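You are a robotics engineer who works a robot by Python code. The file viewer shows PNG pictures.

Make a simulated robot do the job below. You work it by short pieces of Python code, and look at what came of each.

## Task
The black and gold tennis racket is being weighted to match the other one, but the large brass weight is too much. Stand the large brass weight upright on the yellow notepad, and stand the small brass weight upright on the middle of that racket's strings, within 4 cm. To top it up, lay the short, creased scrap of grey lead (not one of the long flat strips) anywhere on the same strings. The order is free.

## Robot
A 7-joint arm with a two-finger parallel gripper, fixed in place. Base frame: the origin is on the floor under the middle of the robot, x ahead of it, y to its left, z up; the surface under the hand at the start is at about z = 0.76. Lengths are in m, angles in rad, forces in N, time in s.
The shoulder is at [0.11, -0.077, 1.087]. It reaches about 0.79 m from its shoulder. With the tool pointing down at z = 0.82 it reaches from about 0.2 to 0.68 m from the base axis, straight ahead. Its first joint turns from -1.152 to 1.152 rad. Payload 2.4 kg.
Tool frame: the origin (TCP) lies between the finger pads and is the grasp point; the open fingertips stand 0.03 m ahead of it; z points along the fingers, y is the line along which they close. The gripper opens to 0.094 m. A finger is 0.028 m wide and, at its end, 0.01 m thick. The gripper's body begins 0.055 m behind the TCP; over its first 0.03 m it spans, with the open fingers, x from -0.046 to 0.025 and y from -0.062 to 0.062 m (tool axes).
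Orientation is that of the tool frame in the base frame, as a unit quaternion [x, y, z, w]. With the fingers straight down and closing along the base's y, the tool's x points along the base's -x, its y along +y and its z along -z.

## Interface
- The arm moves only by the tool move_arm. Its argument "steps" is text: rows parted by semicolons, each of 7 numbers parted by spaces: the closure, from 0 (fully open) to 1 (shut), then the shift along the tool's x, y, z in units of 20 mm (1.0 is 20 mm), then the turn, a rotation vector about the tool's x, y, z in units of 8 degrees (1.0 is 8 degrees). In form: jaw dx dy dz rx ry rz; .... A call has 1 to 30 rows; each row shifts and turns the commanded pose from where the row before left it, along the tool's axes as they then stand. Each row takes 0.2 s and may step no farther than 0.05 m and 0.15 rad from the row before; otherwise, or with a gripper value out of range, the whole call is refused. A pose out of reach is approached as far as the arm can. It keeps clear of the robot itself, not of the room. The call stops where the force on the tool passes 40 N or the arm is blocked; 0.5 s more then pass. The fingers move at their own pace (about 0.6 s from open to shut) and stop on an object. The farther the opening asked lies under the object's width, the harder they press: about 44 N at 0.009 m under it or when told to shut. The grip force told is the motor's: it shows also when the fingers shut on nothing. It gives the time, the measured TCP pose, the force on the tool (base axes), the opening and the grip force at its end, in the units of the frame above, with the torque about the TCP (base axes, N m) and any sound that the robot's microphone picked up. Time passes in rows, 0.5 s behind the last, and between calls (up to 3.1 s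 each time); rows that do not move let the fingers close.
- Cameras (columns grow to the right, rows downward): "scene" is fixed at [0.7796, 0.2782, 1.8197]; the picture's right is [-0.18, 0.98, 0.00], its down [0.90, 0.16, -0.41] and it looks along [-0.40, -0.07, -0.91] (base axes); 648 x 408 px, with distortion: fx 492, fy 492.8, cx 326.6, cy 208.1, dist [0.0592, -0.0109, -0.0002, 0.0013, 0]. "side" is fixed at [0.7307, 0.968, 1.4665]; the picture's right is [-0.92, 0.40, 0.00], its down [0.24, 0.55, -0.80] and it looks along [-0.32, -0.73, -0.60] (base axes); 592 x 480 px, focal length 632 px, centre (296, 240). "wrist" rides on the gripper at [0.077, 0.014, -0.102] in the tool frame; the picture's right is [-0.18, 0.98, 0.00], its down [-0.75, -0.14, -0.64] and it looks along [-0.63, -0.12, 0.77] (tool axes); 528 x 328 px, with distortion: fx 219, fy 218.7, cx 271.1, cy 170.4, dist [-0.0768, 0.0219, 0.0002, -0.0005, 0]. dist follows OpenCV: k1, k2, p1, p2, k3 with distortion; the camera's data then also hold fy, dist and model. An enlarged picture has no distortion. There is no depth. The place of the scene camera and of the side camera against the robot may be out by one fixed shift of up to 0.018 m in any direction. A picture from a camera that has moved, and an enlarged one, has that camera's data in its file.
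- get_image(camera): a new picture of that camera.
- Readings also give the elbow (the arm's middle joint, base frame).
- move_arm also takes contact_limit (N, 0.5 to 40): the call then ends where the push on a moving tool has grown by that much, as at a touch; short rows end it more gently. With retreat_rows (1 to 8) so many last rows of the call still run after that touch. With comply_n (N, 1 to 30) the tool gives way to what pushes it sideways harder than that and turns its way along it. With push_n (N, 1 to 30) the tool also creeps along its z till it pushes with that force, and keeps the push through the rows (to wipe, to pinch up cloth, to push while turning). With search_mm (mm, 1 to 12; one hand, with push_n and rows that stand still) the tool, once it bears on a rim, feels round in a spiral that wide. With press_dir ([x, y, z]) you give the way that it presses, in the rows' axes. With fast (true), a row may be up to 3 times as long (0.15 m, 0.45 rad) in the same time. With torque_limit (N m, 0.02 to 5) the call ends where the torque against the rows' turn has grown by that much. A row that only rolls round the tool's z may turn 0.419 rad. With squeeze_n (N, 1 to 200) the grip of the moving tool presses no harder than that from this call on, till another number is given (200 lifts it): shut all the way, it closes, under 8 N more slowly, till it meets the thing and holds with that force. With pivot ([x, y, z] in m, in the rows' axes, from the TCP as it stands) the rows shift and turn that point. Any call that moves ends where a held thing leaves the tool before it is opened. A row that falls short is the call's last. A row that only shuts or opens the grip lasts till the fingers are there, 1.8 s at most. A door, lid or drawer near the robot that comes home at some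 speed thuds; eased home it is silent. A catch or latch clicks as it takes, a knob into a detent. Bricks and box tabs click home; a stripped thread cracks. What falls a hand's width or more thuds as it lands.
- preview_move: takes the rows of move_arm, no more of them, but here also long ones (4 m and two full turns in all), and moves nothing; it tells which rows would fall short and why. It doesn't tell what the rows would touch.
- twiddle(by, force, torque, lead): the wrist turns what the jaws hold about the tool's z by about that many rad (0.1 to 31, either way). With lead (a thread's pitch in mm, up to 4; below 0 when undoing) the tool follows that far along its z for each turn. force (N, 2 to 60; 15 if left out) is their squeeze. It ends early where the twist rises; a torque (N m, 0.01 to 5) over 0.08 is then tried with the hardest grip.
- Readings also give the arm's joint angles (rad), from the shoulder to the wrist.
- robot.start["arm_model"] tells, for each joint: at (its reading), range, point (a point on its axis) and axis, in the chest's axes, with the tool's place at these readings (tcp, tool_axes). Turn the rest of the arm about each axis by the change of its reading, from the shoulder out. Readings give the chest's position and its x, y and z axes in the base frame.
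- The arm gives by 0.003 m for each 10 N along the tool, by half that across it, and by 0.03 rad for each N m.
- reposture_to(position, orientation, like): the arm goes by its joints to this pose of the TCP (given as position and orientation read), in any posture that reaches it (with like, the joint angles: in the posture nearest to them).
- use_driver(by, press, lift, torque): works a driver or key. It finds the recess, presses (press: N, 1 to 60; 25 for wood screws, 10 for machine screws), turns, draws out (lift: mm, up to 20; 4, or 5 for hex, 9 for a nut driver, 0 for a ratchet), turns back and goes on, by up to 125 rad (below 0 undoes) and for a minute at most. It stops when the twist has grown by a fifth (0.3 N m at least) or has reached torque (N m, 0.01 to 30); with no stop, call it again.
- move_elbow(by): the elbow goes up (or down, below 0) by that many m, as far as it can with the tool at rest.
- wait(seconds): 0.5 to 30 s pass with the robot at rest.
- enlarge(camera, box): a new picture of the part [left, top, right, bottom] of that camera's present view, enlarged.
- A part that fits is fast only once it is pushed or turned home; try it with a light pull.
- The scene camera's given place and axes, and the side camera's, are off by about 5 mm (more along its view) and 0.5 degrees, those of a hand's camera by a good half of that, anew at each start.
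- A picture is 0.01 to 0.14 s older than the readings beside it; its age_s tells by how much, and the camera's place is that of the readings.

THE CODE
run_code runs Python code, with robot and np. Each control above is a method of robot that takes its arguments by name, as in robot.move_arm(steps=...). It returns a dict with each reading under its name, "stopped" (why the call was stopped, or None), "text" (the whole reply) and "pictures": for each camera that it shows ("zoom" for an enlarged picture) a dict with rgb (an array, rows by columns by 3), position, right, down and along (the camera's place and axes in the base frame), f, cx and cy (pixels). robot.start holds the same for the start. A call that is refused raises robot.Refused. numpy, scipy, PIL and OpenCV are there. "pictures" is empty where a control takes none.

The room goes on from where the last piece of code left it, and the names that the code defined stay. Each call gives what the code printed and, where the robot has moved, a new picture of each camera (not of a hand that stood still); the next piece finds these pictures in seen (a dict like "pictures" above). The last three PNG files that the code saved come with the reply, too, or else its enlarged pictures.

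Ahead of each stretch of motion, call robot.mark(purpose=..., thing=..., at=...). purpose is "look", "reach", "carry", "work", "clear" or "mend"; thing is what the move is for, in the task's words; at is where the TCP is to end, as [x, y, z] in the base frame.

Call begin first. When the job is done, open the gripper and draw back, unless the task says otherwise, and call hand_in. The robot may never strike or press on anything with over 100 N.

Request:
begin()

```text
The code runs in /workdir/runs/start0.
clock: 0.0
position: [0.3465, 0.029, 1.0377]
orientation: [0.0, 1.0, -0.001, 0.0]
wrist_force: [-0.6, -0.8, 0.0]
wrist_torque: [0.01, -0.03, 0.02]
width: 0.0938
gripper_force: 0.0
joint angles: [0.607, -1.025, 0.084, 2.276, 0.0, 0.782, 0.415]
elbow: [0.1559, -0.0551, 1.4108]
chest position: [0.0012, -0.0, 1.12]
chest axes: [[1.0, 0.0004, 0.0], [-0.0004, 1.0, 0.0], [0.0, 0.0, 1.0]]
at 0 s; pictures: scene, wrist, side
```

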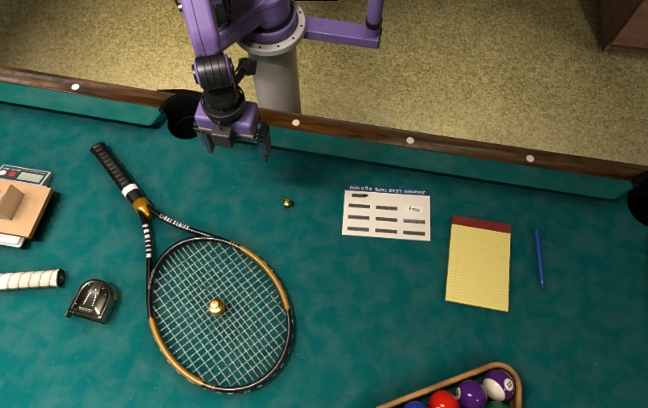

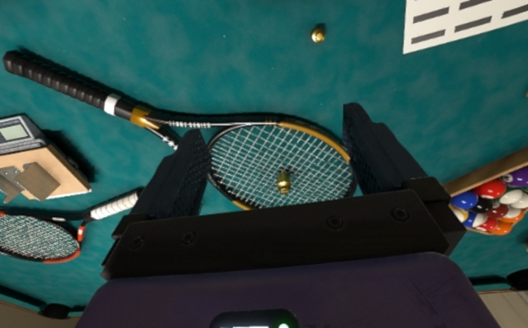

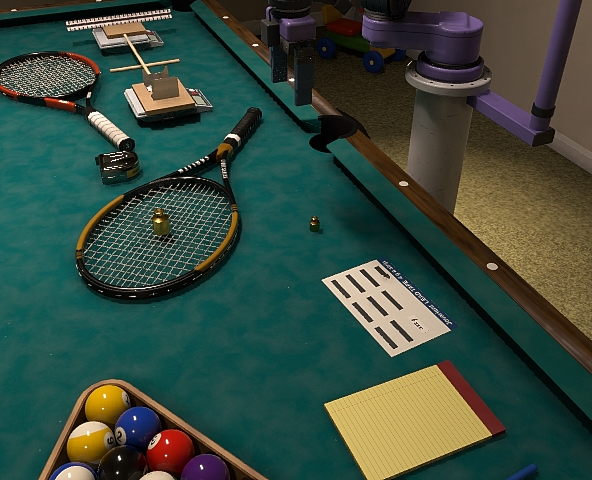

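```python
import cv2, json
from PIL import Image
print(robot.start.keys())
for k,v in robot.start['pictures'].items():
    print(k,{a:(b if a!='rgb' else b.shape) for a,b in v.items()})
print(robot.start['arm_model'])
Z={}
Z['sc_card']=robot.enlarge(camera='scene',box=[335,175,443,250])['pictures']['zoom']
Z['si_card']=robot.enlarge(camera='side',box=[315,250,460,365])['pictures']['zoom']
Z['si_scrap']=robot.enlarge(camera='side',box=[355,250,415,298])['pictures']['zoom']
for k,v in Z.items():
    print(k,{a:(b if a!='rgb' else b.shape) for a,b in v.items()})
```

```text
dict_keys(['stopped', 'text', 'clock', 'position', 'orientation', 'wrist_force', 'wrist_torque', 'width', 'gripper_force', 'joint angles', 'elbow', 'chest position', 'chest axes', 'pictures', 'arm_model'])
scene {'position': array([0.7796, 0.2782, 1.8197]), 'right': array([-0.179 ,  0.9839,  0.    ]), 'down': array([ 0.8968,  0.1631, -0.4113]), 'along': array([-0.4047, -0.0736, -0.9115]), 'f': 492.0, 'cx': 326.6, 'cy': 208.1, 'fy': 492.8, 'dist': array([ 0.0592, -0.0109, -0.0002,  0.0013,  0.    ]), 'model': 'radial', 'age_s': 0.109, 'rgb': (408, 648, 3)}
wrist {'position': array([0.2695, 0.0427, 1.1406]), 'right': array([1.825e-01, 9.831e-01, 6.000e-04]), 'down': array([ 0.7542, -0.1405,  0.6414]), 'along': array([ 0.6308, -0.1166, -0.7672]), 'f': 219.0, 'cx': 271.1, 'cy': 170.4, 'fy': 218.7, 'dist': array([-0.0768,  0.0219,  0.0002, -0.0005,  0.    ]), 'model': 'radial', 'age_s': 0.035, 'rgb': (328, 528, 3)}
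side {'position': array([0.7307, 0.968 , 1.4665]), 'right': array([-0.9184,  0.3958,  0.    ]), 'down': array([ 0.2377,  0.5515, -0.7996]), 'along': array([-0.3164, -0.7343, -0.6006]), 'f': 631.6, 'cx': 296.0, 'cy': 240.0, 'age_s': 0.095, 'rgb': (480, 592, 3)}
{'at': [0.60825, -1.02433, 0.0829, 2.27643, -0.00017, 0.78226, 0.41591], 'range': [[-1.11701, 1.11701], [-2.25147, 2.25147], [-1.46608, 2.05949], [0.03491, 2.56563], [-2.86234, 2.86234], [-2.00713, 2.00713], [-3.00197, 3.00197]], 'point': [[0.0, 0.0, -0.113], [0.11, -0.0766, -0.033], [0.11, -0.0766, 0.0], [0.1562, -0.0561, 0.288], [0.2288, -0.024, 0.2457], [0.3467, 0.028, 0.116], [0.3467, 0.028, 0.053]], 'axis': [[0.0, 0.0, -1.0], [0.0, 0.0, -1.0], [-0.4042, 0.9147, 0.0], [-0.4042, 0.9147, 0.0], [0.6447, 0.2849, -0.7093], [-0.4043, 0.9146, -0.0001], [0.0, -0.0001, -1.0]], 'slides': [False, False, False, False, False, False, False], 'tcp': [0.3467, 0.028, -0.082], 'tool_axes': [[-1.0, -0.0004, 0.0], [-0.0004, 1.0, -0.0001], [0.0, -0.0001, -1.0]]}
sc_card {'position': array([0.7796, 0.2782, 1.8197]), 'right': array([-0.179 ,  0.9839,  0.    ]), 'down': array([ 0.8968,  0.1631, -0.4113]), 'along': array([-0.4047, -0.0736, -0.9115]), 'f': 2698.5, 'cx': -16.9, 'cy': 181.0, 'age_s': 0.109, 'rgb': (411, 648, 3)}
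si_card {'position': array([0.7307, 0.968 , 1.4665]), 'right': array([-0.9184,  0.3958,  0.    ]), 'down': array([ 0.2377,  0.5515, -0.7996]), 'along': array([-0.3164, -0.7343, -0.6006]), 'f': 2578.8, 'cx': -77.6, 'cy': -35.6, 'age_s': 0.095, 'rgb': (480, 592, 3)}
si_scrap {'position': array([0.7307, 0.968 , 1.4665]), 'right': array([-0.9184,  0.3958,  0.    ]), 'down': array([ 0.2377,  0.5515, -0.7996]), 'along': array([-0.3164, -0.7343, -0.6006]), 'f': 6232.0, 'cx': -582.1, 'cy': -95.5, 'age_s': 0.095, 'rgb': (480, 592, 3)}
at 0 s; pictures: 002_zoom.png, 003_zoom.png, 004_zoom.png
```

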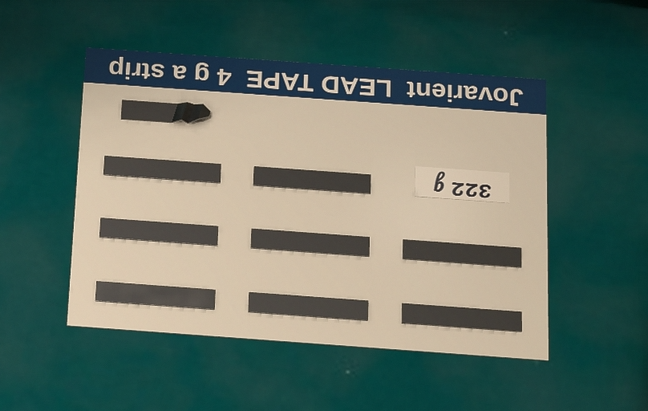

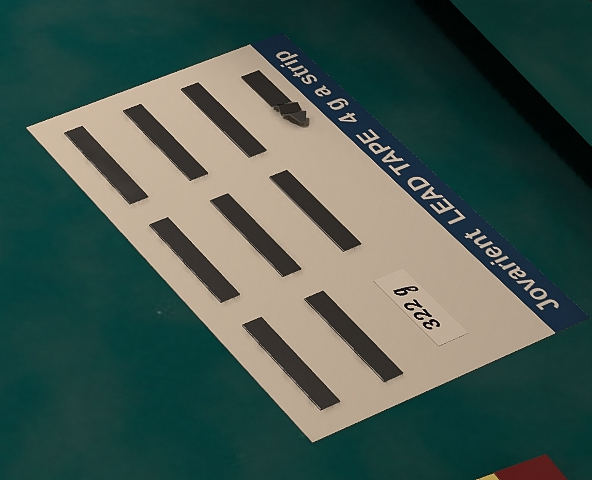

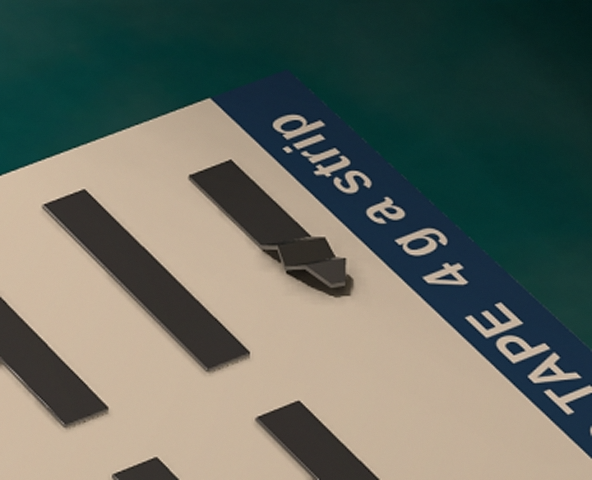

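```python
Z['sc_scrap']=robot.enlarge(camera='scene',box=[335,180,389,214])['pictures']['zoom']
Z['si_small']=robot.enlarge(camera='side',box=[285,200,345,248])['pictures']['zoom']
Z['si_large']=robot.enlarge(camera='side',box=[131,198,191,246])['pictures']['zoom']
for k,v in Z.items():
    print(k,v['f'],v['cx'],v['cy'])
```

```text
sc_card 2698.5 -16.9 181.0
si_card 2578.8 -77.6 -35.6
si_scrap 6232.0 -582.1 -95.5
sc_scrap 5915.1 -101.5 338.5
si_small 6232.0 108.5 397.9
si_large 6232.0 1628.0 417.6
at 0 s; pictures: 005_zoom.png, 006_zoom.png, 007_zoom.png
```

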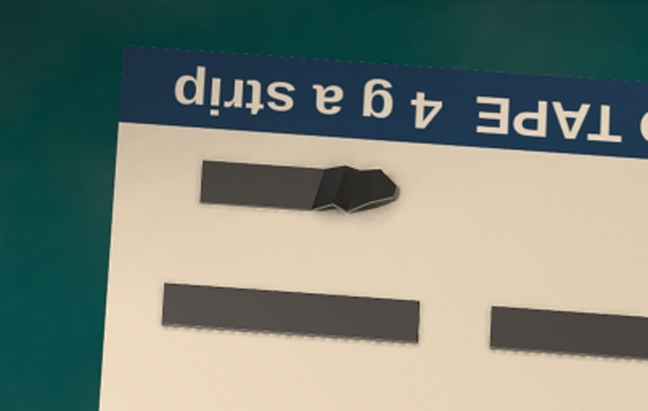

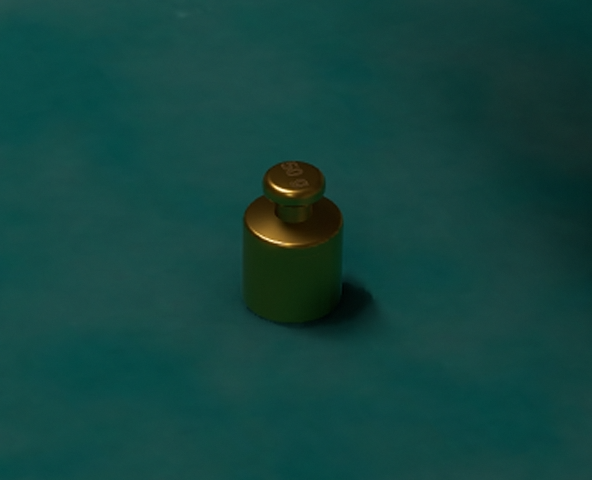

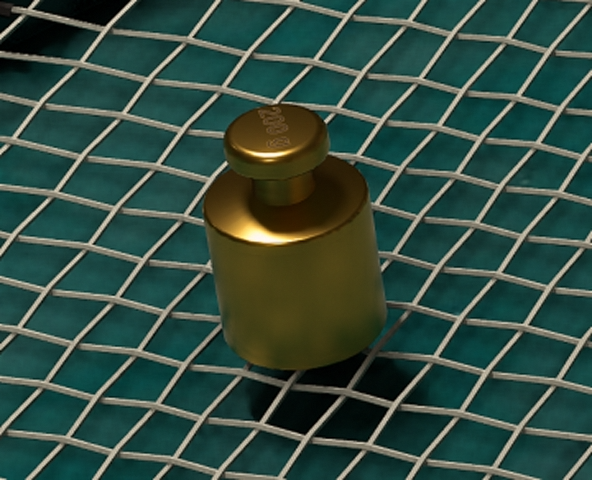

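```python
Z['sc_small']=robot.enlarge(camera='scene',box=[261,186,315,220])['pictures']['zoom']
Z['sc_large']=robot.enlarge(camera='scene',box=[189,290,243,324])['pictures']['zoom']
Z['sc_head']=robot.enlarge(camera='scene',box=[85,225,355,400])['pictures']['zoom']
for k,v in Z.items():
    print(k,v['f'],v['cx'],v['cy'])
```

```text
sc_card 2698.5 -16.9 181.0
si_card 2578.8 -77.6 -35.6
si_scrap 6232.0 -582.1 -95.5
sc_scrap 5915.1 -101.5 338.5
si_small 6232.0 108.5 397.9
si_large 6232.0 1628.0 417.6
sc_small 5906.3 786.7 266.5
sc_large 5941.6 1653.8 -981.6
sc_head 1166.0 573.4 -39.7
at 0 s; pictures: 008_zoom.png, 009_zoom.png, 010_zoom.png
```

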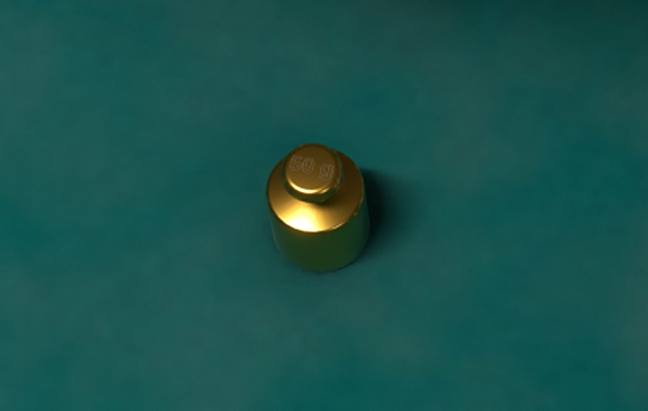

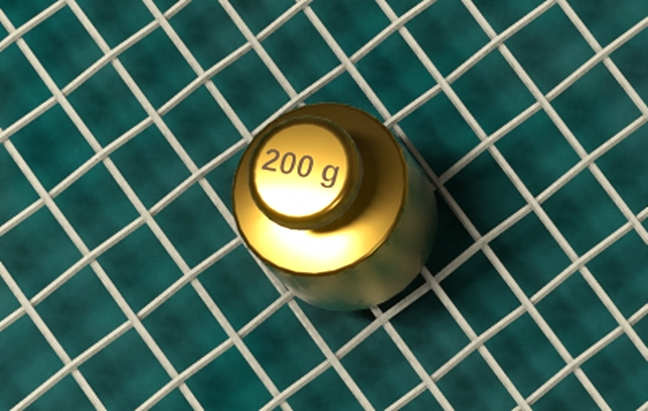

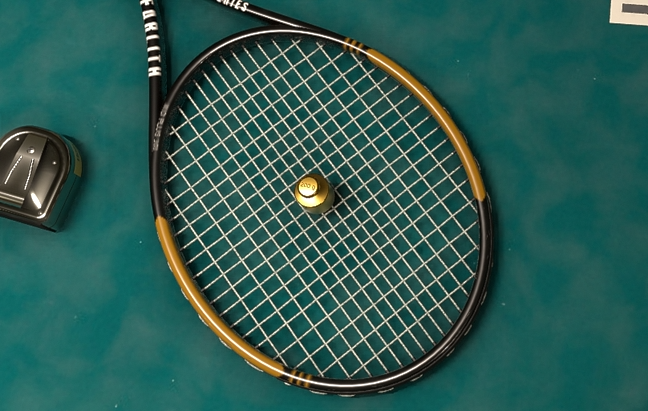

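```python
Z['si_head']=robot.enlarge(camera='side',box=[65,160,255,314])['pictures']['zoom']
Z['si_hand']=robot.enlarge(camera='side',box=[220,0,360,114])['pictures']['zoom']
Z['sc_hand']=robot.enlarge(camera='scene',box=[165,85,305,175])['pictures']['zoom']
for k,v in Z.items():
    print(k,v['f'],v['cx'],v['cy'])
```

```text
sc_card 2698.5 -16.9 181.0
si_card 2578.8 -77.6 -35.6
si_scrap 6232.0 -582.1 -95.5
sc_scrap 5915.1 -101.5 338.5
si_small 6232.0 108.5 397.9
si_large 6232.0 1628.0 417.6
sc_small 5906.3 786.7 266.5
sc_large 5941.6 1653.8 -981.6
sc_head 1166.0 573.4 -39.7
si_head 1968.0 719.7 249.3
si_hand 2659.5 321.3 1010.5
sc_hand 2255.6 741.7 561.1
at 0 s; pictures: 011_zoom.png, 012_zoom.png, 013_zoom.png
```

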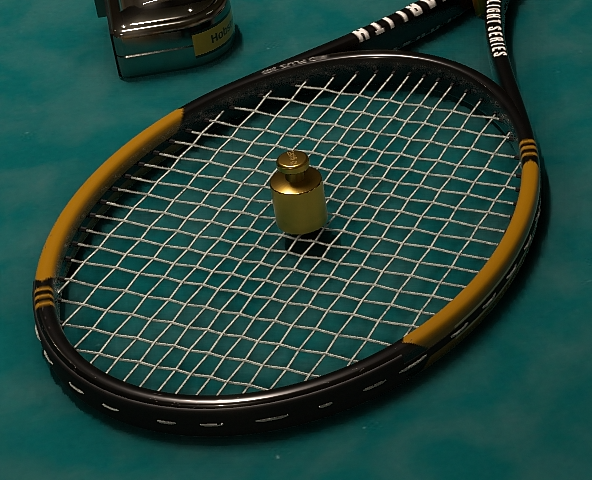

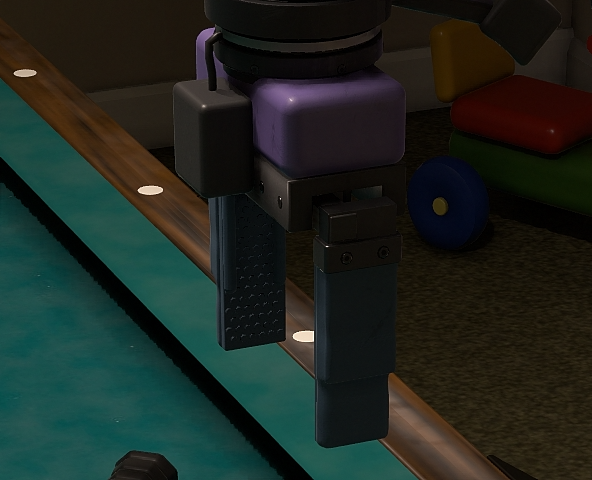

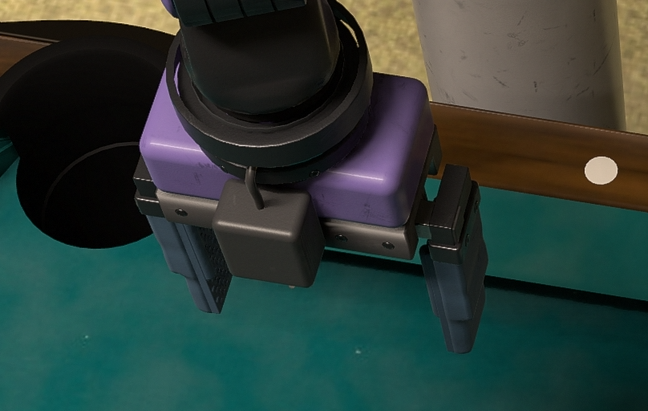

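```python
Z['w_small']=robot.enlarge(camera='wrist',box=[285,12,351,53])['pictures']['zoom']
Z['w_large']=robot.enlarge(camera='wrist',box=[250,160,316,201])['pictures']['zoom']
Z['w_card']=robot.enlarge(camera='wrist',box=[395,0,528,82])['pictures']['zoom']
for k,v in Z.items():
    print(k,v['f'],v['cx'],v['cy'])
```

```text
sc_card 2698.5 -16.9 181.0
si_card 2578.8 -77.6 -35.6
si_scrap 6232.0 -582.1 -95.5
sc_scrap 5915.1 -101.5 338.5
si_small 6232.0 108.5 397.9
si_large 6232.0 1628.0 417.6
sc_small 5906.3 786.7 266.5
sc_large 5941.6 1653.8 -981.6
sc_head 1166.0 573.4 -39.7
si_head 1968.0 719.7 249.3
si_hand 2659.5 321.3 1010.5
sc_hand 2255.6 741.7 561.1
w_small 1567.9 -86.7 1188.5
w_large 1744.5 168.3 83.1
w_card 783.0 -459.3 655.5
at 0 s; pictures: 014_zoom.png, 015_zoom.png, 016_zoom.png
```

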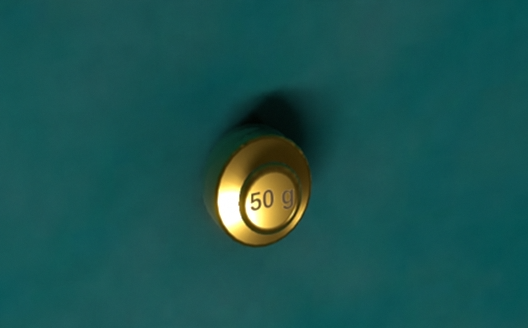

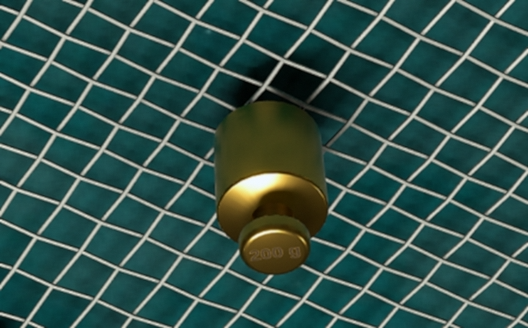

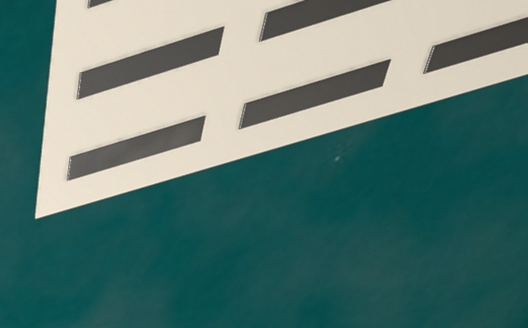

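```python
Z['w_fing']=robot.enlarge(camera='wrist',box=[140,80,420,254])['pictures']['zoom']
Z['sc_pad']=robot.enlarge(camera='scene',box=[395,205,570,320])['pictures']['zoom']
Z['si_pad']=robot.enlarge(camera='side',box=[315,325,515,480])['pictures']['zoom']
for k,v in Z.items():
    print(k,v['f'],v['cx'],v['cy'])
```

```text
sc_card 2698.5 -16.9 181.0
si_card 2578.8 -77.6 -35.6
si_scrap 6232.0 -582.1 -95.5
sc_scrap 5915.1 -101.5 338.5
si_small 6232.0 108.5 397.9
si_large 6232.0 1628.0 417.6
sc_small 5906.3 786.7 266.5
sc_large 5941.6 1653.8 -981.6
sc_head 1166.0 573.4 -39.7
si_head 1968.0 719.7 249.3
si_hand 2659.5 321.3 1010.5
sc_hand 2255.6 741.7 561.1
w_small 1567.9 -86.7 1188.5
w_large 1744.5 168.3 83.1
w_card 783.0 -459.3 655.5
w_fing 395.0 246.0 170.8
sc_pad 1767.4 -228.8 10.9
si_pad 1869.6 -56.2 -230.4
at 0 s; pictures: 017_zoom.png, 018_zoom.png, 019_zoom.png
```

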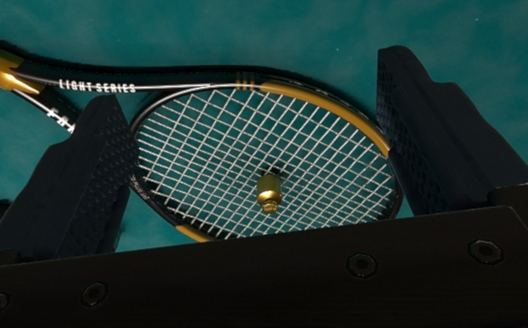

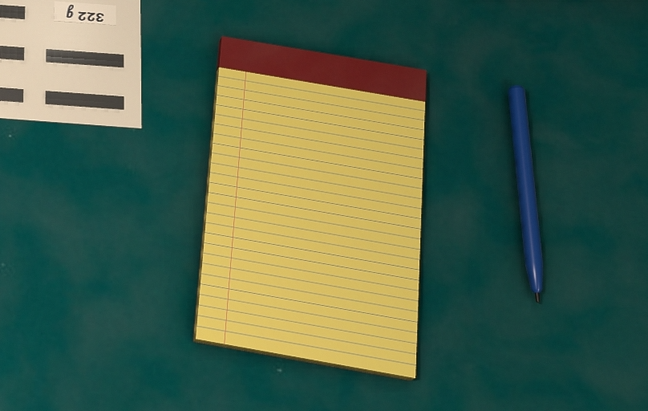

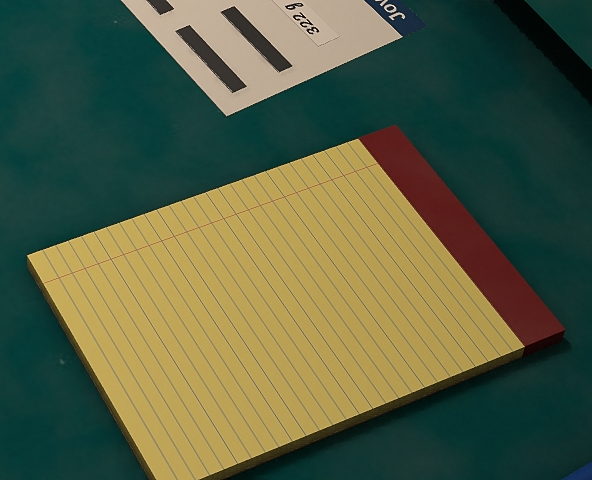

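```python
from scipy.spatial.transform import Rotation as Rot
from scipy.optimize import least_squares
def camR(p):
    M=np.array([p['right'],p['down'],p['along']],float)
    u,s,vt=np.linalg.svd(M); return u@vt
R0=Rot.from_quat(robot.start['orientation']).as_matrix(); P0=np.array(robot.start['position'])
for k in Z:
    Z[k]['cam']={'sc':'scene','si':'side','w':'wrist'}[k.split('_')[0]]
    if Z[k]['cam']=='wrist': Z[k]['Rt']=R0
CAL={'scene':np.zeros(6),'side':np.zeros(6),'wrist':np.zeros(6),'shift':np.zeros(3)}
def campose(p,cal=None):
    cal=cal or CAL
    c=cal[p['cam']]; R=camR(p)
    pos=np.array(p['position'])+R.T@c[:3]
    if p['cam']!='wrist': pos=pos+cal['shift']
    return pos,Rot.from_rotvec(c[3:]).as_matrix()@R
def proj(p,X,cal=None):
    pos,R=campose(p,cal); v=(np.asarray(X)-pos)@R.T
    return np.stack([p['f']*v[...,0]/v[...,2]+p['cx'],p['f']*v[...,1]/v[...,2]+p['cy']],-1)
def ray(p,uv,cal=None):
    pos,R=campose(p,cal); d=R.T@np.array([(uv[0]-p['cx'])/p['f'],(uv[1]-p['cy'])/p['f'],1]); return pos,d/np.linalg.norm(d)
def onz(p,uv,z):
    o,d=ray(p,uv); return o+d*(z-o[2])/d[2]
def tri(obs):
    A=np.zeros((3,3));b=np.zeros(3);rs=[]
    for k,uv in obs:
        o,d=ray(Z[k],uv);M=np.eye(3)-np.outer(d,d);A+=M;b+=M@o;rs.append((o,M))
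    X=np.linalg.solve(A,b);return X,[round(1000*np.linalg.norm(M@(X-o)),1) for o,M in rs]
OBS={
'small':[('sc_small',(312,167)),('si_small',(294,176)),('w_small',(271,200))],
'large':[('sc_large',(301,167)),('si_large',(275,129)),('w_large',(275,252))],
'c1':[('sc_card',(67,325)),('si_card',(26,127)),('w_card',(35,218))],
'c2':[('sc_card',(549,360)),('si_card',(312,442))],
'c3':[('sc_scrap',(119,122)),('si_scrap',(211,98))],
'c4':[('sc_card',(547,114)),('si_card',(555,332))],
's1':[('sc_card',(97,281)),('si_card',(81,126)),('w_card',(71,156))],
's2':[('sc_card',(215,289)),('si_card',(148,197)),('w_card',(206,116))],
's3':[('sc_card',(368,300)),('si_card',(239,294)),('w_card',(391,59))],
'n1':[('sc_pad',(196,340)),('si_pad',(27,256))],
'n2':[('sc_pad',(219,67)),('si_pad',(359,139))],
'n3':[('sc_pad',(424,101)),('si_pad',(524,347))],
'k1':[('sc_scrap',(203,160)),('si_scrap',(231,160))],
'k2':[('sc_scrap',(200,202)),('si_scrap',(189,176))],
}
for k,o in OBS.items(): print(k,*tri(o))
FIX=[('si_hand',(322,447),P0+R0@np.array([-.014,.057,.03])),('si_hand',(388,438),P0+R0@np.array([.014,.057,.03])),
('si_hand',(224,350),P0+R0@np.array([-.014,-.047,.03])),('si_hand',(285,341),P0+R0@np.array([.014,-.047,.03])),
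('sc_hand',(446,352),P0+R0@np.array([-.014,.047,.03])),('sc_hand',(471,353),P0+R0@np.array([-.014,.057,.03])),
('sc_hand',(220,313),P0+R0@np.array([-.014,-.047,.03])),('sc_hand',(198,310),P0+R0@np.array([-.014,-.057,.03])),
('w_fing',(378,48),P0+R0@np.array([.014,.047,.03])),('w_fing',(116,94),P0+R0@np.array([.014,-.047,.03]))]
for k,uv,X in FIX: print(k,uv,proj(Z[k],X).round(1))
```

```text
small [0.32331261 0.10212259 0.80040839] [np.float64(1.1), np.float64(3.2), np.float64(4.1)]
large [0.58714153 0.0115623  0.82816552] [np.float64(1.8), np.float64(1.6), np.float64(0.6)]
c1 [0.37281203 0.2374717  0.77116426] [np.float64(2.2), np.float64(3.4), np.float64(4.7)]
c2 [0.35165501 0.43842595 0.77353267] [np.float64(1.4), np.float64(1.4)]
c3 [0.25935538 0.22824105 0.77235167] [np.float64(1.2), np.float64(1.2)]
c4 [0.23978761 0.42687589 0.77406395] [np.float64(1.0), np.float64(1.0)]
s1 [0.35178276 0.24662121 0.77180507] [np.float64(2.2), np.float64(3.2), np.float64(4.8)]
s2 [0.34670685 0.29590742 0.77133262] [np.float64(2.3), np.float64(3.7), np.float64(5.6)]
s3 [0.34020157 0.3591847  0.77090879] [np.float64(2.7), np.float64(3.9), np.float64(5.9)]
n1 [0.48215317 0.48177784 0.78026151] [np.float64(2.1), np.float64(2.1)]
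n2 [0.30401985 0.48191    0.78012053] [np.float64(1.5), np.float64(1.5)]
n3 [0.30451552 0.61087201 0.78026452] [np.float64(1.2), np.float64(1.2)]
k1 [0.26519969 0.24590975 0.77331563] [np.float64(1.1), np.float64(1.1)]
k2 [0.27417823 0.2467901  0.77320366] [np.float64(1.2), np.float64(1.2)]
si_hand (322, 447) [298. 480.]
si_hand (388, 438) [363.4 467.6]
si_hand (224, 350) [201.6 379.2]
si_hand (285, 341) [263.3 368.5]
sc_hand (446, 352) [439.2 378.6]
sc_hand (471, 353) [463.  382.5]
sc_hand (220, 313) [217.5 342.6]
sc_hand (198, 310) [194.1 338.8]
w_fing (378, 48) [372.3  49.2]
w_fing (116, 94) [117.6  93.4]
at 0 s; pictures: none, as the robot has not moved
```

```python
def bundle(OBS,FIX,planes,verbose=True):
    keys=list(OBS)
    X0=np.array([tri(OBS[k])[0] for k in keys])
    def unpack(x): return {'scene':x[0:6],'side':x[6:12],'wrist':x[12:18],'shift':x[18:21]},x[21:].reshape(-1,3)
    def res(x):
        cal,X=unpack(x);r=[]
        for k,Xk in zip(keys,X):
            for pk,uv in OBS[k]:
                p=Z[pk]; s=1.5 if p['cam']!='wrist' else max(1.5,p['f']*0.0015)
                r+=list((proj(p,Xk,cal)-uv)/s)
        for pk,uv,Xk in FIX:
            p=Z[pk];d=np.linalg.norm(Xk-p['position']); r+=list((proj(p,Xk,cal)-uv)/(p['f']*0.0018/d))
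        for pl in planes:
            zs=np.array([X[keys.index(k),2] for k in pl]); r+=list((zs-zs.mean())/0.0005)
        for c in('scene','side'): r+=list(cal[c][:3]/np.array([.004,.004,.007]))+list(cal[c][3:]/0.007)
        r+=list(cal['wrist'][:3]/np.array([.002,.002,.003]))+list(cal['wrist'][3:]/0.004)+list(cal['shift']/0.009)
        return np.array(r)
    x0=np.r_[CAL['scene'],CAL['side'],CAL['wrist'],CAL['shift'],X0.ravel()]
    s=least_squares(res,x0,x_scale=0.001)
    cal,X=unpack(s.x)
    cov=np.linalg.inv(s.jac.T@s.jac); sd=np.sqrt(np.diag(cov))[21:].reshape(-1,3)
    if verbose:
        print('cost',s.cost,len(s.fun)-len(s.x))
        for k in cal: print(k,(cal[k]*1000).round(1))
        for k,Xk,e in zip(keys,X,sd): print(k,Xk.round(4),(e*1000).round(1))
    return cal,dict(zip(keys,X))
planes=[['c1','c2','c3','c4'],['s1','s2','s3','k1','k2'],['n1','n2','n3']]
cal,PT=bundle(OBS,FIX,planes); CAL.update(cal)
for k,uv,X in FIX: print(k,uv,proj(Z[k],X).round(1))
```

```text
cost 5.012687711050191 58
scene [-1.1 -0.6  2.5  0.5 -0.6  1.5]
side [-1.7  2.2 -1.6  0.1  0.   0.5]
wrist [-0.2 -0.7  2.4  0.4  0.7  2.4]
shift [ 7.8 -1.6 -9.8]
small [0.3293 0.1006 0.787 ] [1.  1.  1.9]
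large [0.5961 0.0103 0.8174] [1.8 1.2 1.8]
c1 [0.3794 0.2375 0.7598] [1.2 1.6 2.1]
c2 [0.3588 0.4362 0.7599] [1.6 2.6 2.1]
c3 [0.267  0.2259 0.7597] [1.3 1.5 2.1]
c4 [0.2464 0.4244 0.76  ] [1.8 2.6 2.2]
s1 [0.3581 0.2466 0.7605] [1.2 1.6 2.1]
s2 [0.353  0.296  0.7605] [1.3 1.8 2.1]
s3 [0.3463 0.3594 0.7605] [1.4 2.2 2.1]
n1 [0.4895 0.4798 0.7665] [1.9 2.9 2.4]
n2 [0.3109 0.4798 0.7665] [1.9 2.9 2.4]
n3 [0.3112 0.6092 0.7664] [2.1 3.7 2.4]
k1 [0.2728 0.2435 0.7605] [1.3 1.6 2.1]
k2 [0.2818 0.2444 0.7604] [1.3 1.6 2.1]
si_hand (322, 447) [322.5 449.9]
si_hand (388, 438) [387.9 437.7]
si_hand (224, 350) [224.2 350.8]
si_hand (285, 341) [285.9 340.3]
sc_hand (446, 352) [445.4 350.5]
sc_hand (471, 353) [469.4 354.4]
sc_hand (220, 313) [221.6 314. ]
sc_hand (198, 310) [197.9 310.1]
w_fing (378, 48) [375.8  49.2]
w_fing (116, 94) [116.6  93.6]
at 0 s; pictures: none, as the robot has not moved
```

```python
def up(k,box,s,name,gam=1.0):
    im=Z[k]['rgb'][box[1]:box[3],box[0]:box[2]]
    im=(255*(im/255.)**gam).astype(np.uint8)
    im=cv2.resize(im,None,fx=s,fy=s,interpolation=cv2.INTER_CUBIC)
    Image.fromarray(im).save(name)
up('si_scrap',(180,150,370,310),5,'a.png',0.6)
up('sc_scrap',(190,140,420,230),5,'b.png',0.6)
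# inner frame outline
pts=[(290,38),(240,43),(200,68),(172,115),(163,165),(168,215),(185,265),(220,322),(270,360),(330,378),(385,373),(430,345),(465,295),(479,240),(472,190),(450,143),(415,98),(370,62),(330,43)]
P=np.array([onz(Z['sc_head'],p,0.776) for p in pts])
print(cv2.fitEllipse((P[:,:2]*1000).astype(np.float32)))
for k,w,n in(('sc_small',98,'small'),('si_small',100,'small'),('sc_large',175,'large'),('si_large',167,'large')):
    pos,R=campose(Z[k]);print(k,w*((PT[n]-pos)@R[2])/Z[k]['f'])
# overlay cylinders
def circ(k,c,r,z,im,col=(255,0,0)):
    t=np.linspace(0,2*np.pi,80);X=np.c_[c[0]+r*np.cos(t),c[1]+r*np.sin(t),np.full(80,z)]
    cv2.polylines(im,[np.round(proj(Z[k],X)*16).astype(np.int32)],True,col,1,cv2.LINE_AA,4)
ims=[]
for k,n,r,zs in(('si_small','small',.009,(0.7595,0.7785)),('si_large','large',.015,(0.772,0.803))):
    im=Z[k]['rgb'].copy()
    for z in zs: circ(k,PT[n],r,z,im)
    ims.append(im)
Image.fromarray(np.hstack(ims)).save('c.png')
```

```text
((597.0250244140625, 9.878981590270996), (248.49586486816406, 336.2576904296875), 139.23312377929688)
sc_small 0.018718380070350784
si_small 0.01875862784614655
sc_large 0.02942872096789069
si_large 0.030351958648639595
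at 0 s; pictures: a.png, b.png, c.png
```

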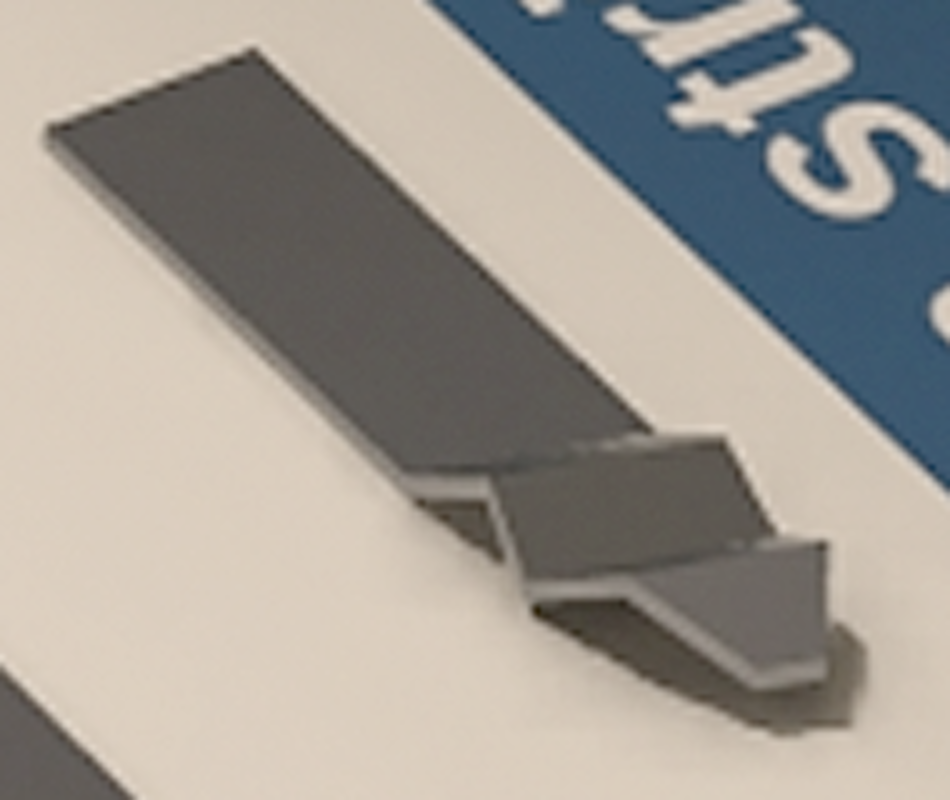

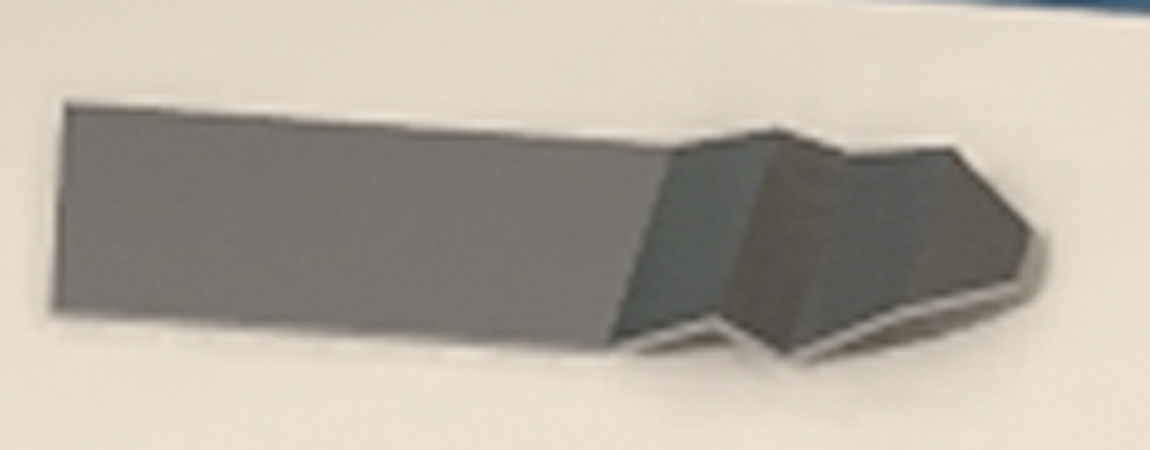

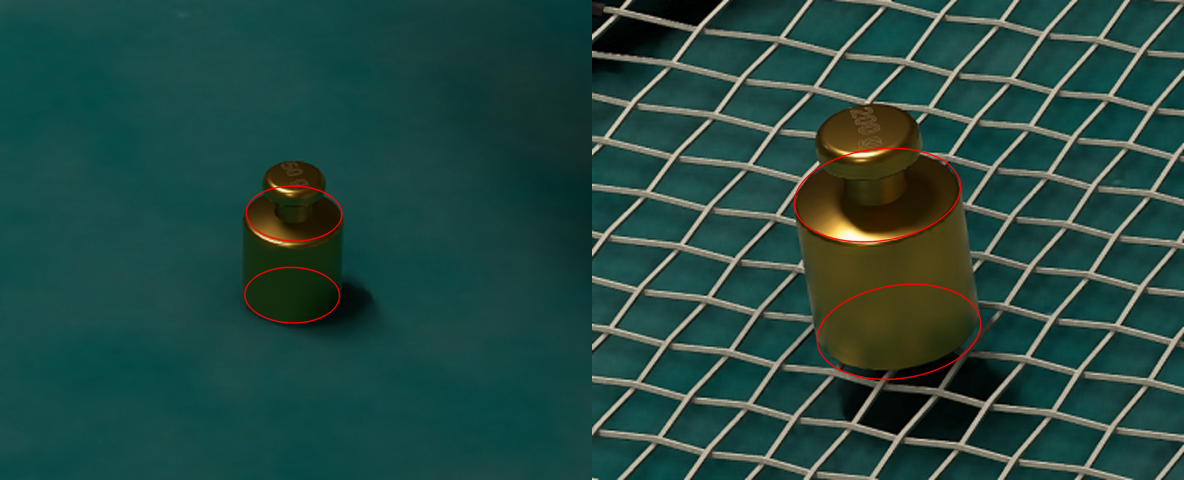

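```python
def A(u,v): return ('si_scrap',(180+(u+.5)/5-.5,150+(v+.5)/5-.5))
def B(u,v): return ('sc_scrap',(190+(u+.5)/5-.5,140+(v+.5)/5-.5))
SP={'k1':[A(254,48),B(65,101)],'k2':[A(46,130),B(52,311)],'f0':[A(402,472),B(608,346)],'p1':[A(492,476),B(714,314)],'p1b':[A(724,436),B(778,127)],'v':[A(530,582),B(790,354)],'p2':[A(634,577),B(902,308)],'p2b':[A(828,540),B(950,147)],'t1':[A(758,670),B(1018,279)],'t2':[A(825,660),B(1035,232)]}
SPX={}
for k,o in SP.items():
    X,e=tri(o);SPX[k]=X;print(k,X.round(4),e)
def ortho(k,c,half,z,res=0.0002):
    n=int(2*half/res); g=(np.arange(n)-n/2)*res
    Y,X=np.meshgrid(c[1]+g,c[0]+g)
    uv=proj(Z[k],np.stack([X,Y,np.full_like(X,z)],-1)).astype(np.float32)
    return cv2.remap(Z[k]['rgb'],uv[...,0],uv[...,1],cv2.INTER_LINEAR)
ims=[ortho(k,(0.597,0.01),0.04,0.7735) for k in('sc_large','si_large','w_large')]
Image.fromarray(np.hstack(ims)).save('a.png')
for z in np.arange(0.768,0.779,0.001):
    a,b,c=[ortho(k,(0.597,0.01),0.035,z).min(2).astype(float) for k in('sc_large','si_large','w_large')]
    print(round(z,4),np.corrcoef([a.ravel(),b.ravel(),c.ravel()])[[0,0,1],[1,2,2]].round(2))
print('cushion nose',[onz(Z['si_card'],p,0.76).round(3) for p in((420,5),(590,188))])
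S=dict(robot.start['pictures']['side']);S['cam']='side'
C=dict(robot.start['pictures']['scene']);C['cam']='scene'
Z['S0']=S;Z['C0']=C
print('diamond',tri([('S0',(403,184)),('C0',(296,122.5))]),tri([('S0',(492,267)),('C0',(410,140.5))]))
print('nose',[onz(Z['si_card'],p,0.797).round(3) for p in((445,5),(590,152))],[onz(C,p,0.797).round(3) for p in((350,160),(450,174))])
```

```text
k1 [0.2728 0.2434 0.7606] [np.float64(0.0), np.float64(0.0)]
k2 [0.2818 0.2444 0.7604] [np.float64(0.1), np.float64(0.1)]
f0 [0.2797 0.266  0.7609] [np.float64(0.1), np.float64(0.1)]
p1 [0.2786 0.2699 0.7633] [np.float64(0.0), np.float64(0.0)]
p1b [0.2702 0.2712 0.7633] [np.float64(0.0), np.float64(0.0)]
v [0.2787 0.2731 0.7611] [np.float64(0.0), np.float64(0.0)]
p2 [0.2773 0.2772 0.7639] [np.float64(0.1), np.float64(0.1)]
p2b [0.27   0.278  0.7638] [np.float64(0.0), np.float64(0.0)]
t1 [0.2745 0.2814 0.7622] [np.float64(0.1), np.float64(0.1)]
t2 [0.2722 0.2818 0.7621] [np.float64(0.0), np.float64(0.0)]
0.768 [-0.12 -0.1   0.23]
0.769 [-0.12 -0.1   0.23]
0.77 [-0.12 -0.09  0.23]
0.771 [-0.05  0.03  0.25]
0.772 [0.27 0.37 0.47]
0.773 [0.52 0.46 0.53]
0.774 [0.2  0.13 0.3 ]
0.775 [-0.09 -0.05  0.26]
0.776 [-0.11 -0.07  0.23]
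0.777 [-0.11 -0.06  0.18]
0.778 [-0.11 -0.05  0.15]
0.779 [-0.12 -0.03  0.15]
cushion nose [array([0.185, 0.231, 0.76 ]), array([0.187, 0.361, 0.76 ])]
diamond (array([0.12825627, 0.07974054, 0.79922996]), [np.float64(1.2), np.float64(1.2)]) (array([0.12794113, 0.35910973, 0.79855824]), [np.float64(0.6), np.float64(0.6)])
nose [array([0.205, 0.275, 0.797]), array([0.204, 0.376, 0.797])] [array([0.205, 0.226, 0.797]), array([0.2  , 0.461, 0.797])]
at 0 s; pictures: a.png
```

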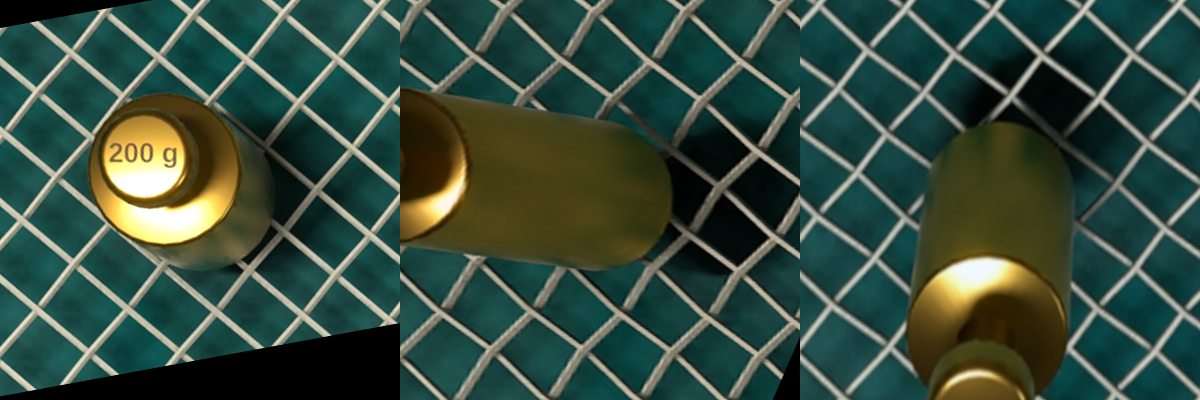

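```python
from scipy.spatial.transform import Slerp
from scipy.interpolate import BSpline
RD=np.diag([-1.,1,-1])
def Ry(deg): return Rot.from_euler('z',deg,degrees=True).as_matrix()@RD
ST={'p':P0.copy(),'R':R0.copy(),'j':0.0}
def jaw(w): return float(np.clip(1-w/0.094,0,1))
def rows_from(poses,st=None):
    st=st or ST; p,R=st['p'],st['R'];out=[]
    for q,Q,j in poses:
        d=R.T@(q-p)/0.02; r=np.degrees(Rot.from_matrix(R.T@Q).as_rotvec())/8
        out.append(' '.join('%.4f'%v for v in [j,*d,*r]));p,R=q,Q
    return '; '.join(out)
def path(ctrl,R1=None,j1=None,vmax=0.042,wmax=0.13,nmin=3,st=None,rspan=(0,1),jspan=(0,1)):
    st=st or ST
    P=np.array([st['p']]+[np.array(c,float) for c in ctrl]);k=min(2,len(P)-1)
    t=np.r_[[0]*k,np.linspace(0,1,len(P)-k+1),[1]*k]
    X=BSpline(t,P,k)(np.linspace(0,1,600));L=np.r_[0,np.cumsum(np.linalg.norm(np.diff(X,axis=0),axis=1))]
    R1=st['R'] if R1 is None else R1; j1=st['j'] if j1 is None else j1
    sl=Slerp([0,1],Rot.from_matrix([st['R'],R1]))
    uu=np.linspace(0,1,400);v=np.sin(np.pi/2*np.clip(np.minimum(uu,1-uu)/0.3,0,1));ss=np.cumsum(v);ss=(ss-ss[0])/(ss[-1]-ss[0])
    for n in range(nmin,31):
        s=np.interp(np.arange(n+1)/n,uu,ss)
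        Q=np.stack([np.interp(s*L[-1],L,X[:,i]) for i in range(3)],1)
        RR=sl(np.clip((s-rspan[0])/(rspan[1]-rspan[0]),0,1))
        J=st['j']+(j1-st['j'])*np.clip((s-jspan[0])/(jspan[1]-jspan[0]),0,1)
        if np.linalg.norm(np.diff(Q,axis=0),axis=1).max()<=vmax and (RR[:-1].inv()*RR[1:]).magnitude().max()<=wmax: break
    return [(Q[i],RR[i].as_matrix(),J[i]) for i in range(1,n+1)]
LAST={}
def show(r):
    R=Rot.from_quat(r['orientation']).as_matrix()
    print('t',r['clock'],'stopped',r['stopped'],'pos',r['position'],'cmd',ST['p'].round(4),'rot err',np.degrees(Rot.from_matrix(R@ST['R'].T).as_rotvec()).round(2),'F',r['wrist_force'],'T',r['wrist_torque'],'w',r['width'],'g',r['gripper_force'],'q',r['joint angles'])
def run(poses,**kw):
    r=robot.move_arm(steps=rows_from(poses),**kw)
    ST.update(p=poses[-1][0].copy(),R=poses[-1][1].copy(),j=poses[-1][2])
    show(r)
    if r['stopped']:
        print(r['text']);ST.update(p=np.array(r['position']))
    LAST.clear();LAST.update(r);return r
def hold(j,n=1): return [(ST['p'].copy(),ST['R'].copy(),j)]*n
seq=[((0.596,0.0103,0.811),0),((0.596,0.0103,0.88),0),((0.40,0.545,0.88),55),((0.40,0.545,0.803),55),((0.40,0.545,0.88),55),((0.2745,0.27,0.84),96),((0.2745,0.27,0.79),96),((0.2745,0.27,0.87),96),((0.53,0.04,0.87),90),((0.53,0.04,0.805),90),((0.53,0.04,0.87),90),((0.329,0.1,0.86),60),((0.329,0.1,0.795),60)]
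print(robot.preview_move(steps=rows_from([(np.array(p),Ry(y),0) for p,y in seq]))['text'])
pl=path([(0.50,0.015,1.0),(0.596,0.0103,0.93),(0.596,0.0103,0.865)],Ry(0),jaw(0.058))
print(len(pl));print(robot.preview_move(steps=rows_from(pl))['text'])
```

```text
every row is in reach
11
every row is in reach
at 0 s; pictures: scene, wrist, side
```

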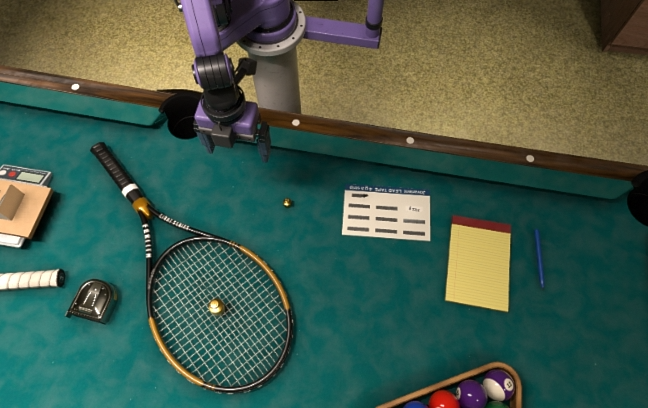

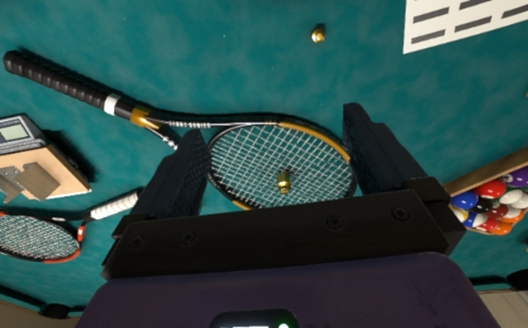

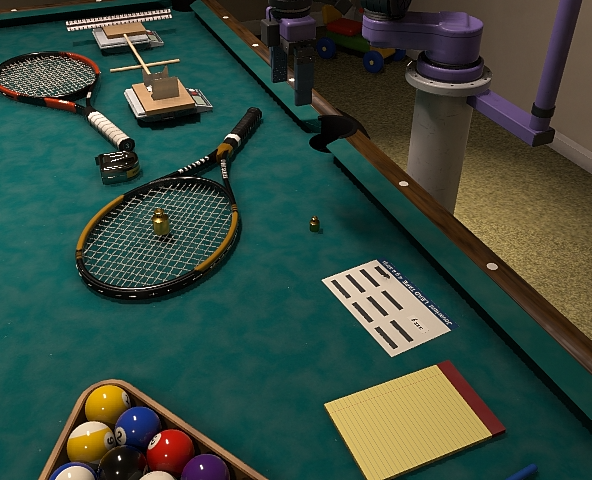

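```python
robot.mark(purpose='reach',thing='large brass weight',at=[0.596,0.0103,0.811])
r=run(pl)
def zoom(name,cam,box):
    p=robot.enlarge(camera=cam,box=[int(round(b)) for b in box])['pictures']['zoom'];p['cam']=cam
    p['tcp']=np.array(LAST['position']);p['Rt']=Rot.from_quat(LAST['orientation']).as_matrix();Z[name]=p;return p
def zoomat(name,cam,X,w):
    p=dict(robot.get_image(camera=cam)['pictures'][cam]);p['cam']=cam
    pos,R=campose(p);v=(np.array(X)-pos)@R.T
    K=np.array([[p['f'],0,p['cx']],[0,p.get('fy',p['f']),p['cy']],[0,0,1]])
    u=cv2.projectPoints(v[None],np.zeros(3),np.zeros(3),K,np.array(p.get('dist',np.zeros(5)),float))[0].ravel()
    H,W=p['rgb'].shape[:2];h=w*H/W
    l=np.clip(u[0]-w/2,0,W-w);t=np.clip(u[1]-h/2,0,H-h)
    return zoom(name,cam,[l,t,l+w,t+h])
def drawtips(k,im,w,col=(0,255,255)):
    p=Z[k]
    for s in(1,-1):
        X=np.array([[x,s*(w/2+y),.03] for x,y in((-.014,0),(.014,0),(.014,.01),(-.014,.01))])@p['Rt'].T+p['tcp']
        cv2.polylines(im,[np.round(proj(p,X)*16).astype(np.int32)],True,col,1,cv2.LINE_AA,4)
zoomat('w_l2','wrist',[0.596,0.0103,0.815],180);zoomat('si_l2','side',[0.596,0.0103,0.82],100)
for k,n in(('w_l2','a.png'),('si_l2','b.png')):
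    im=Z[k]['rgb'].copy()
    for z,rr in((0.774,.015),(0.802,.015),(0.8174,.008)): circ(k,PT['large'],rr,z,im)
    drawtips(k,im,r['width'])
    Image.fromarray(cv2.resize(im,None,fx=2,fy=2,interpolation=cv2.INTER_CUBIC)).save(n)
```

```text
t 2.7 stopped None pos [0.5974, 0.0118, 0.8657] cmd [0.596  0.0103 0.865 ] rot err [0.23 0.   0.11] F [-0.1, 0.4, -0.2] T [0.02, -0.04, 0.03] w 0.0586 g 0.1 q [0.415, -0.552, 1.08, 1.269, 0.003, 0.792, 0.133]
at 3 s; pictures: scene, wrist, side, a.png, b.png
```

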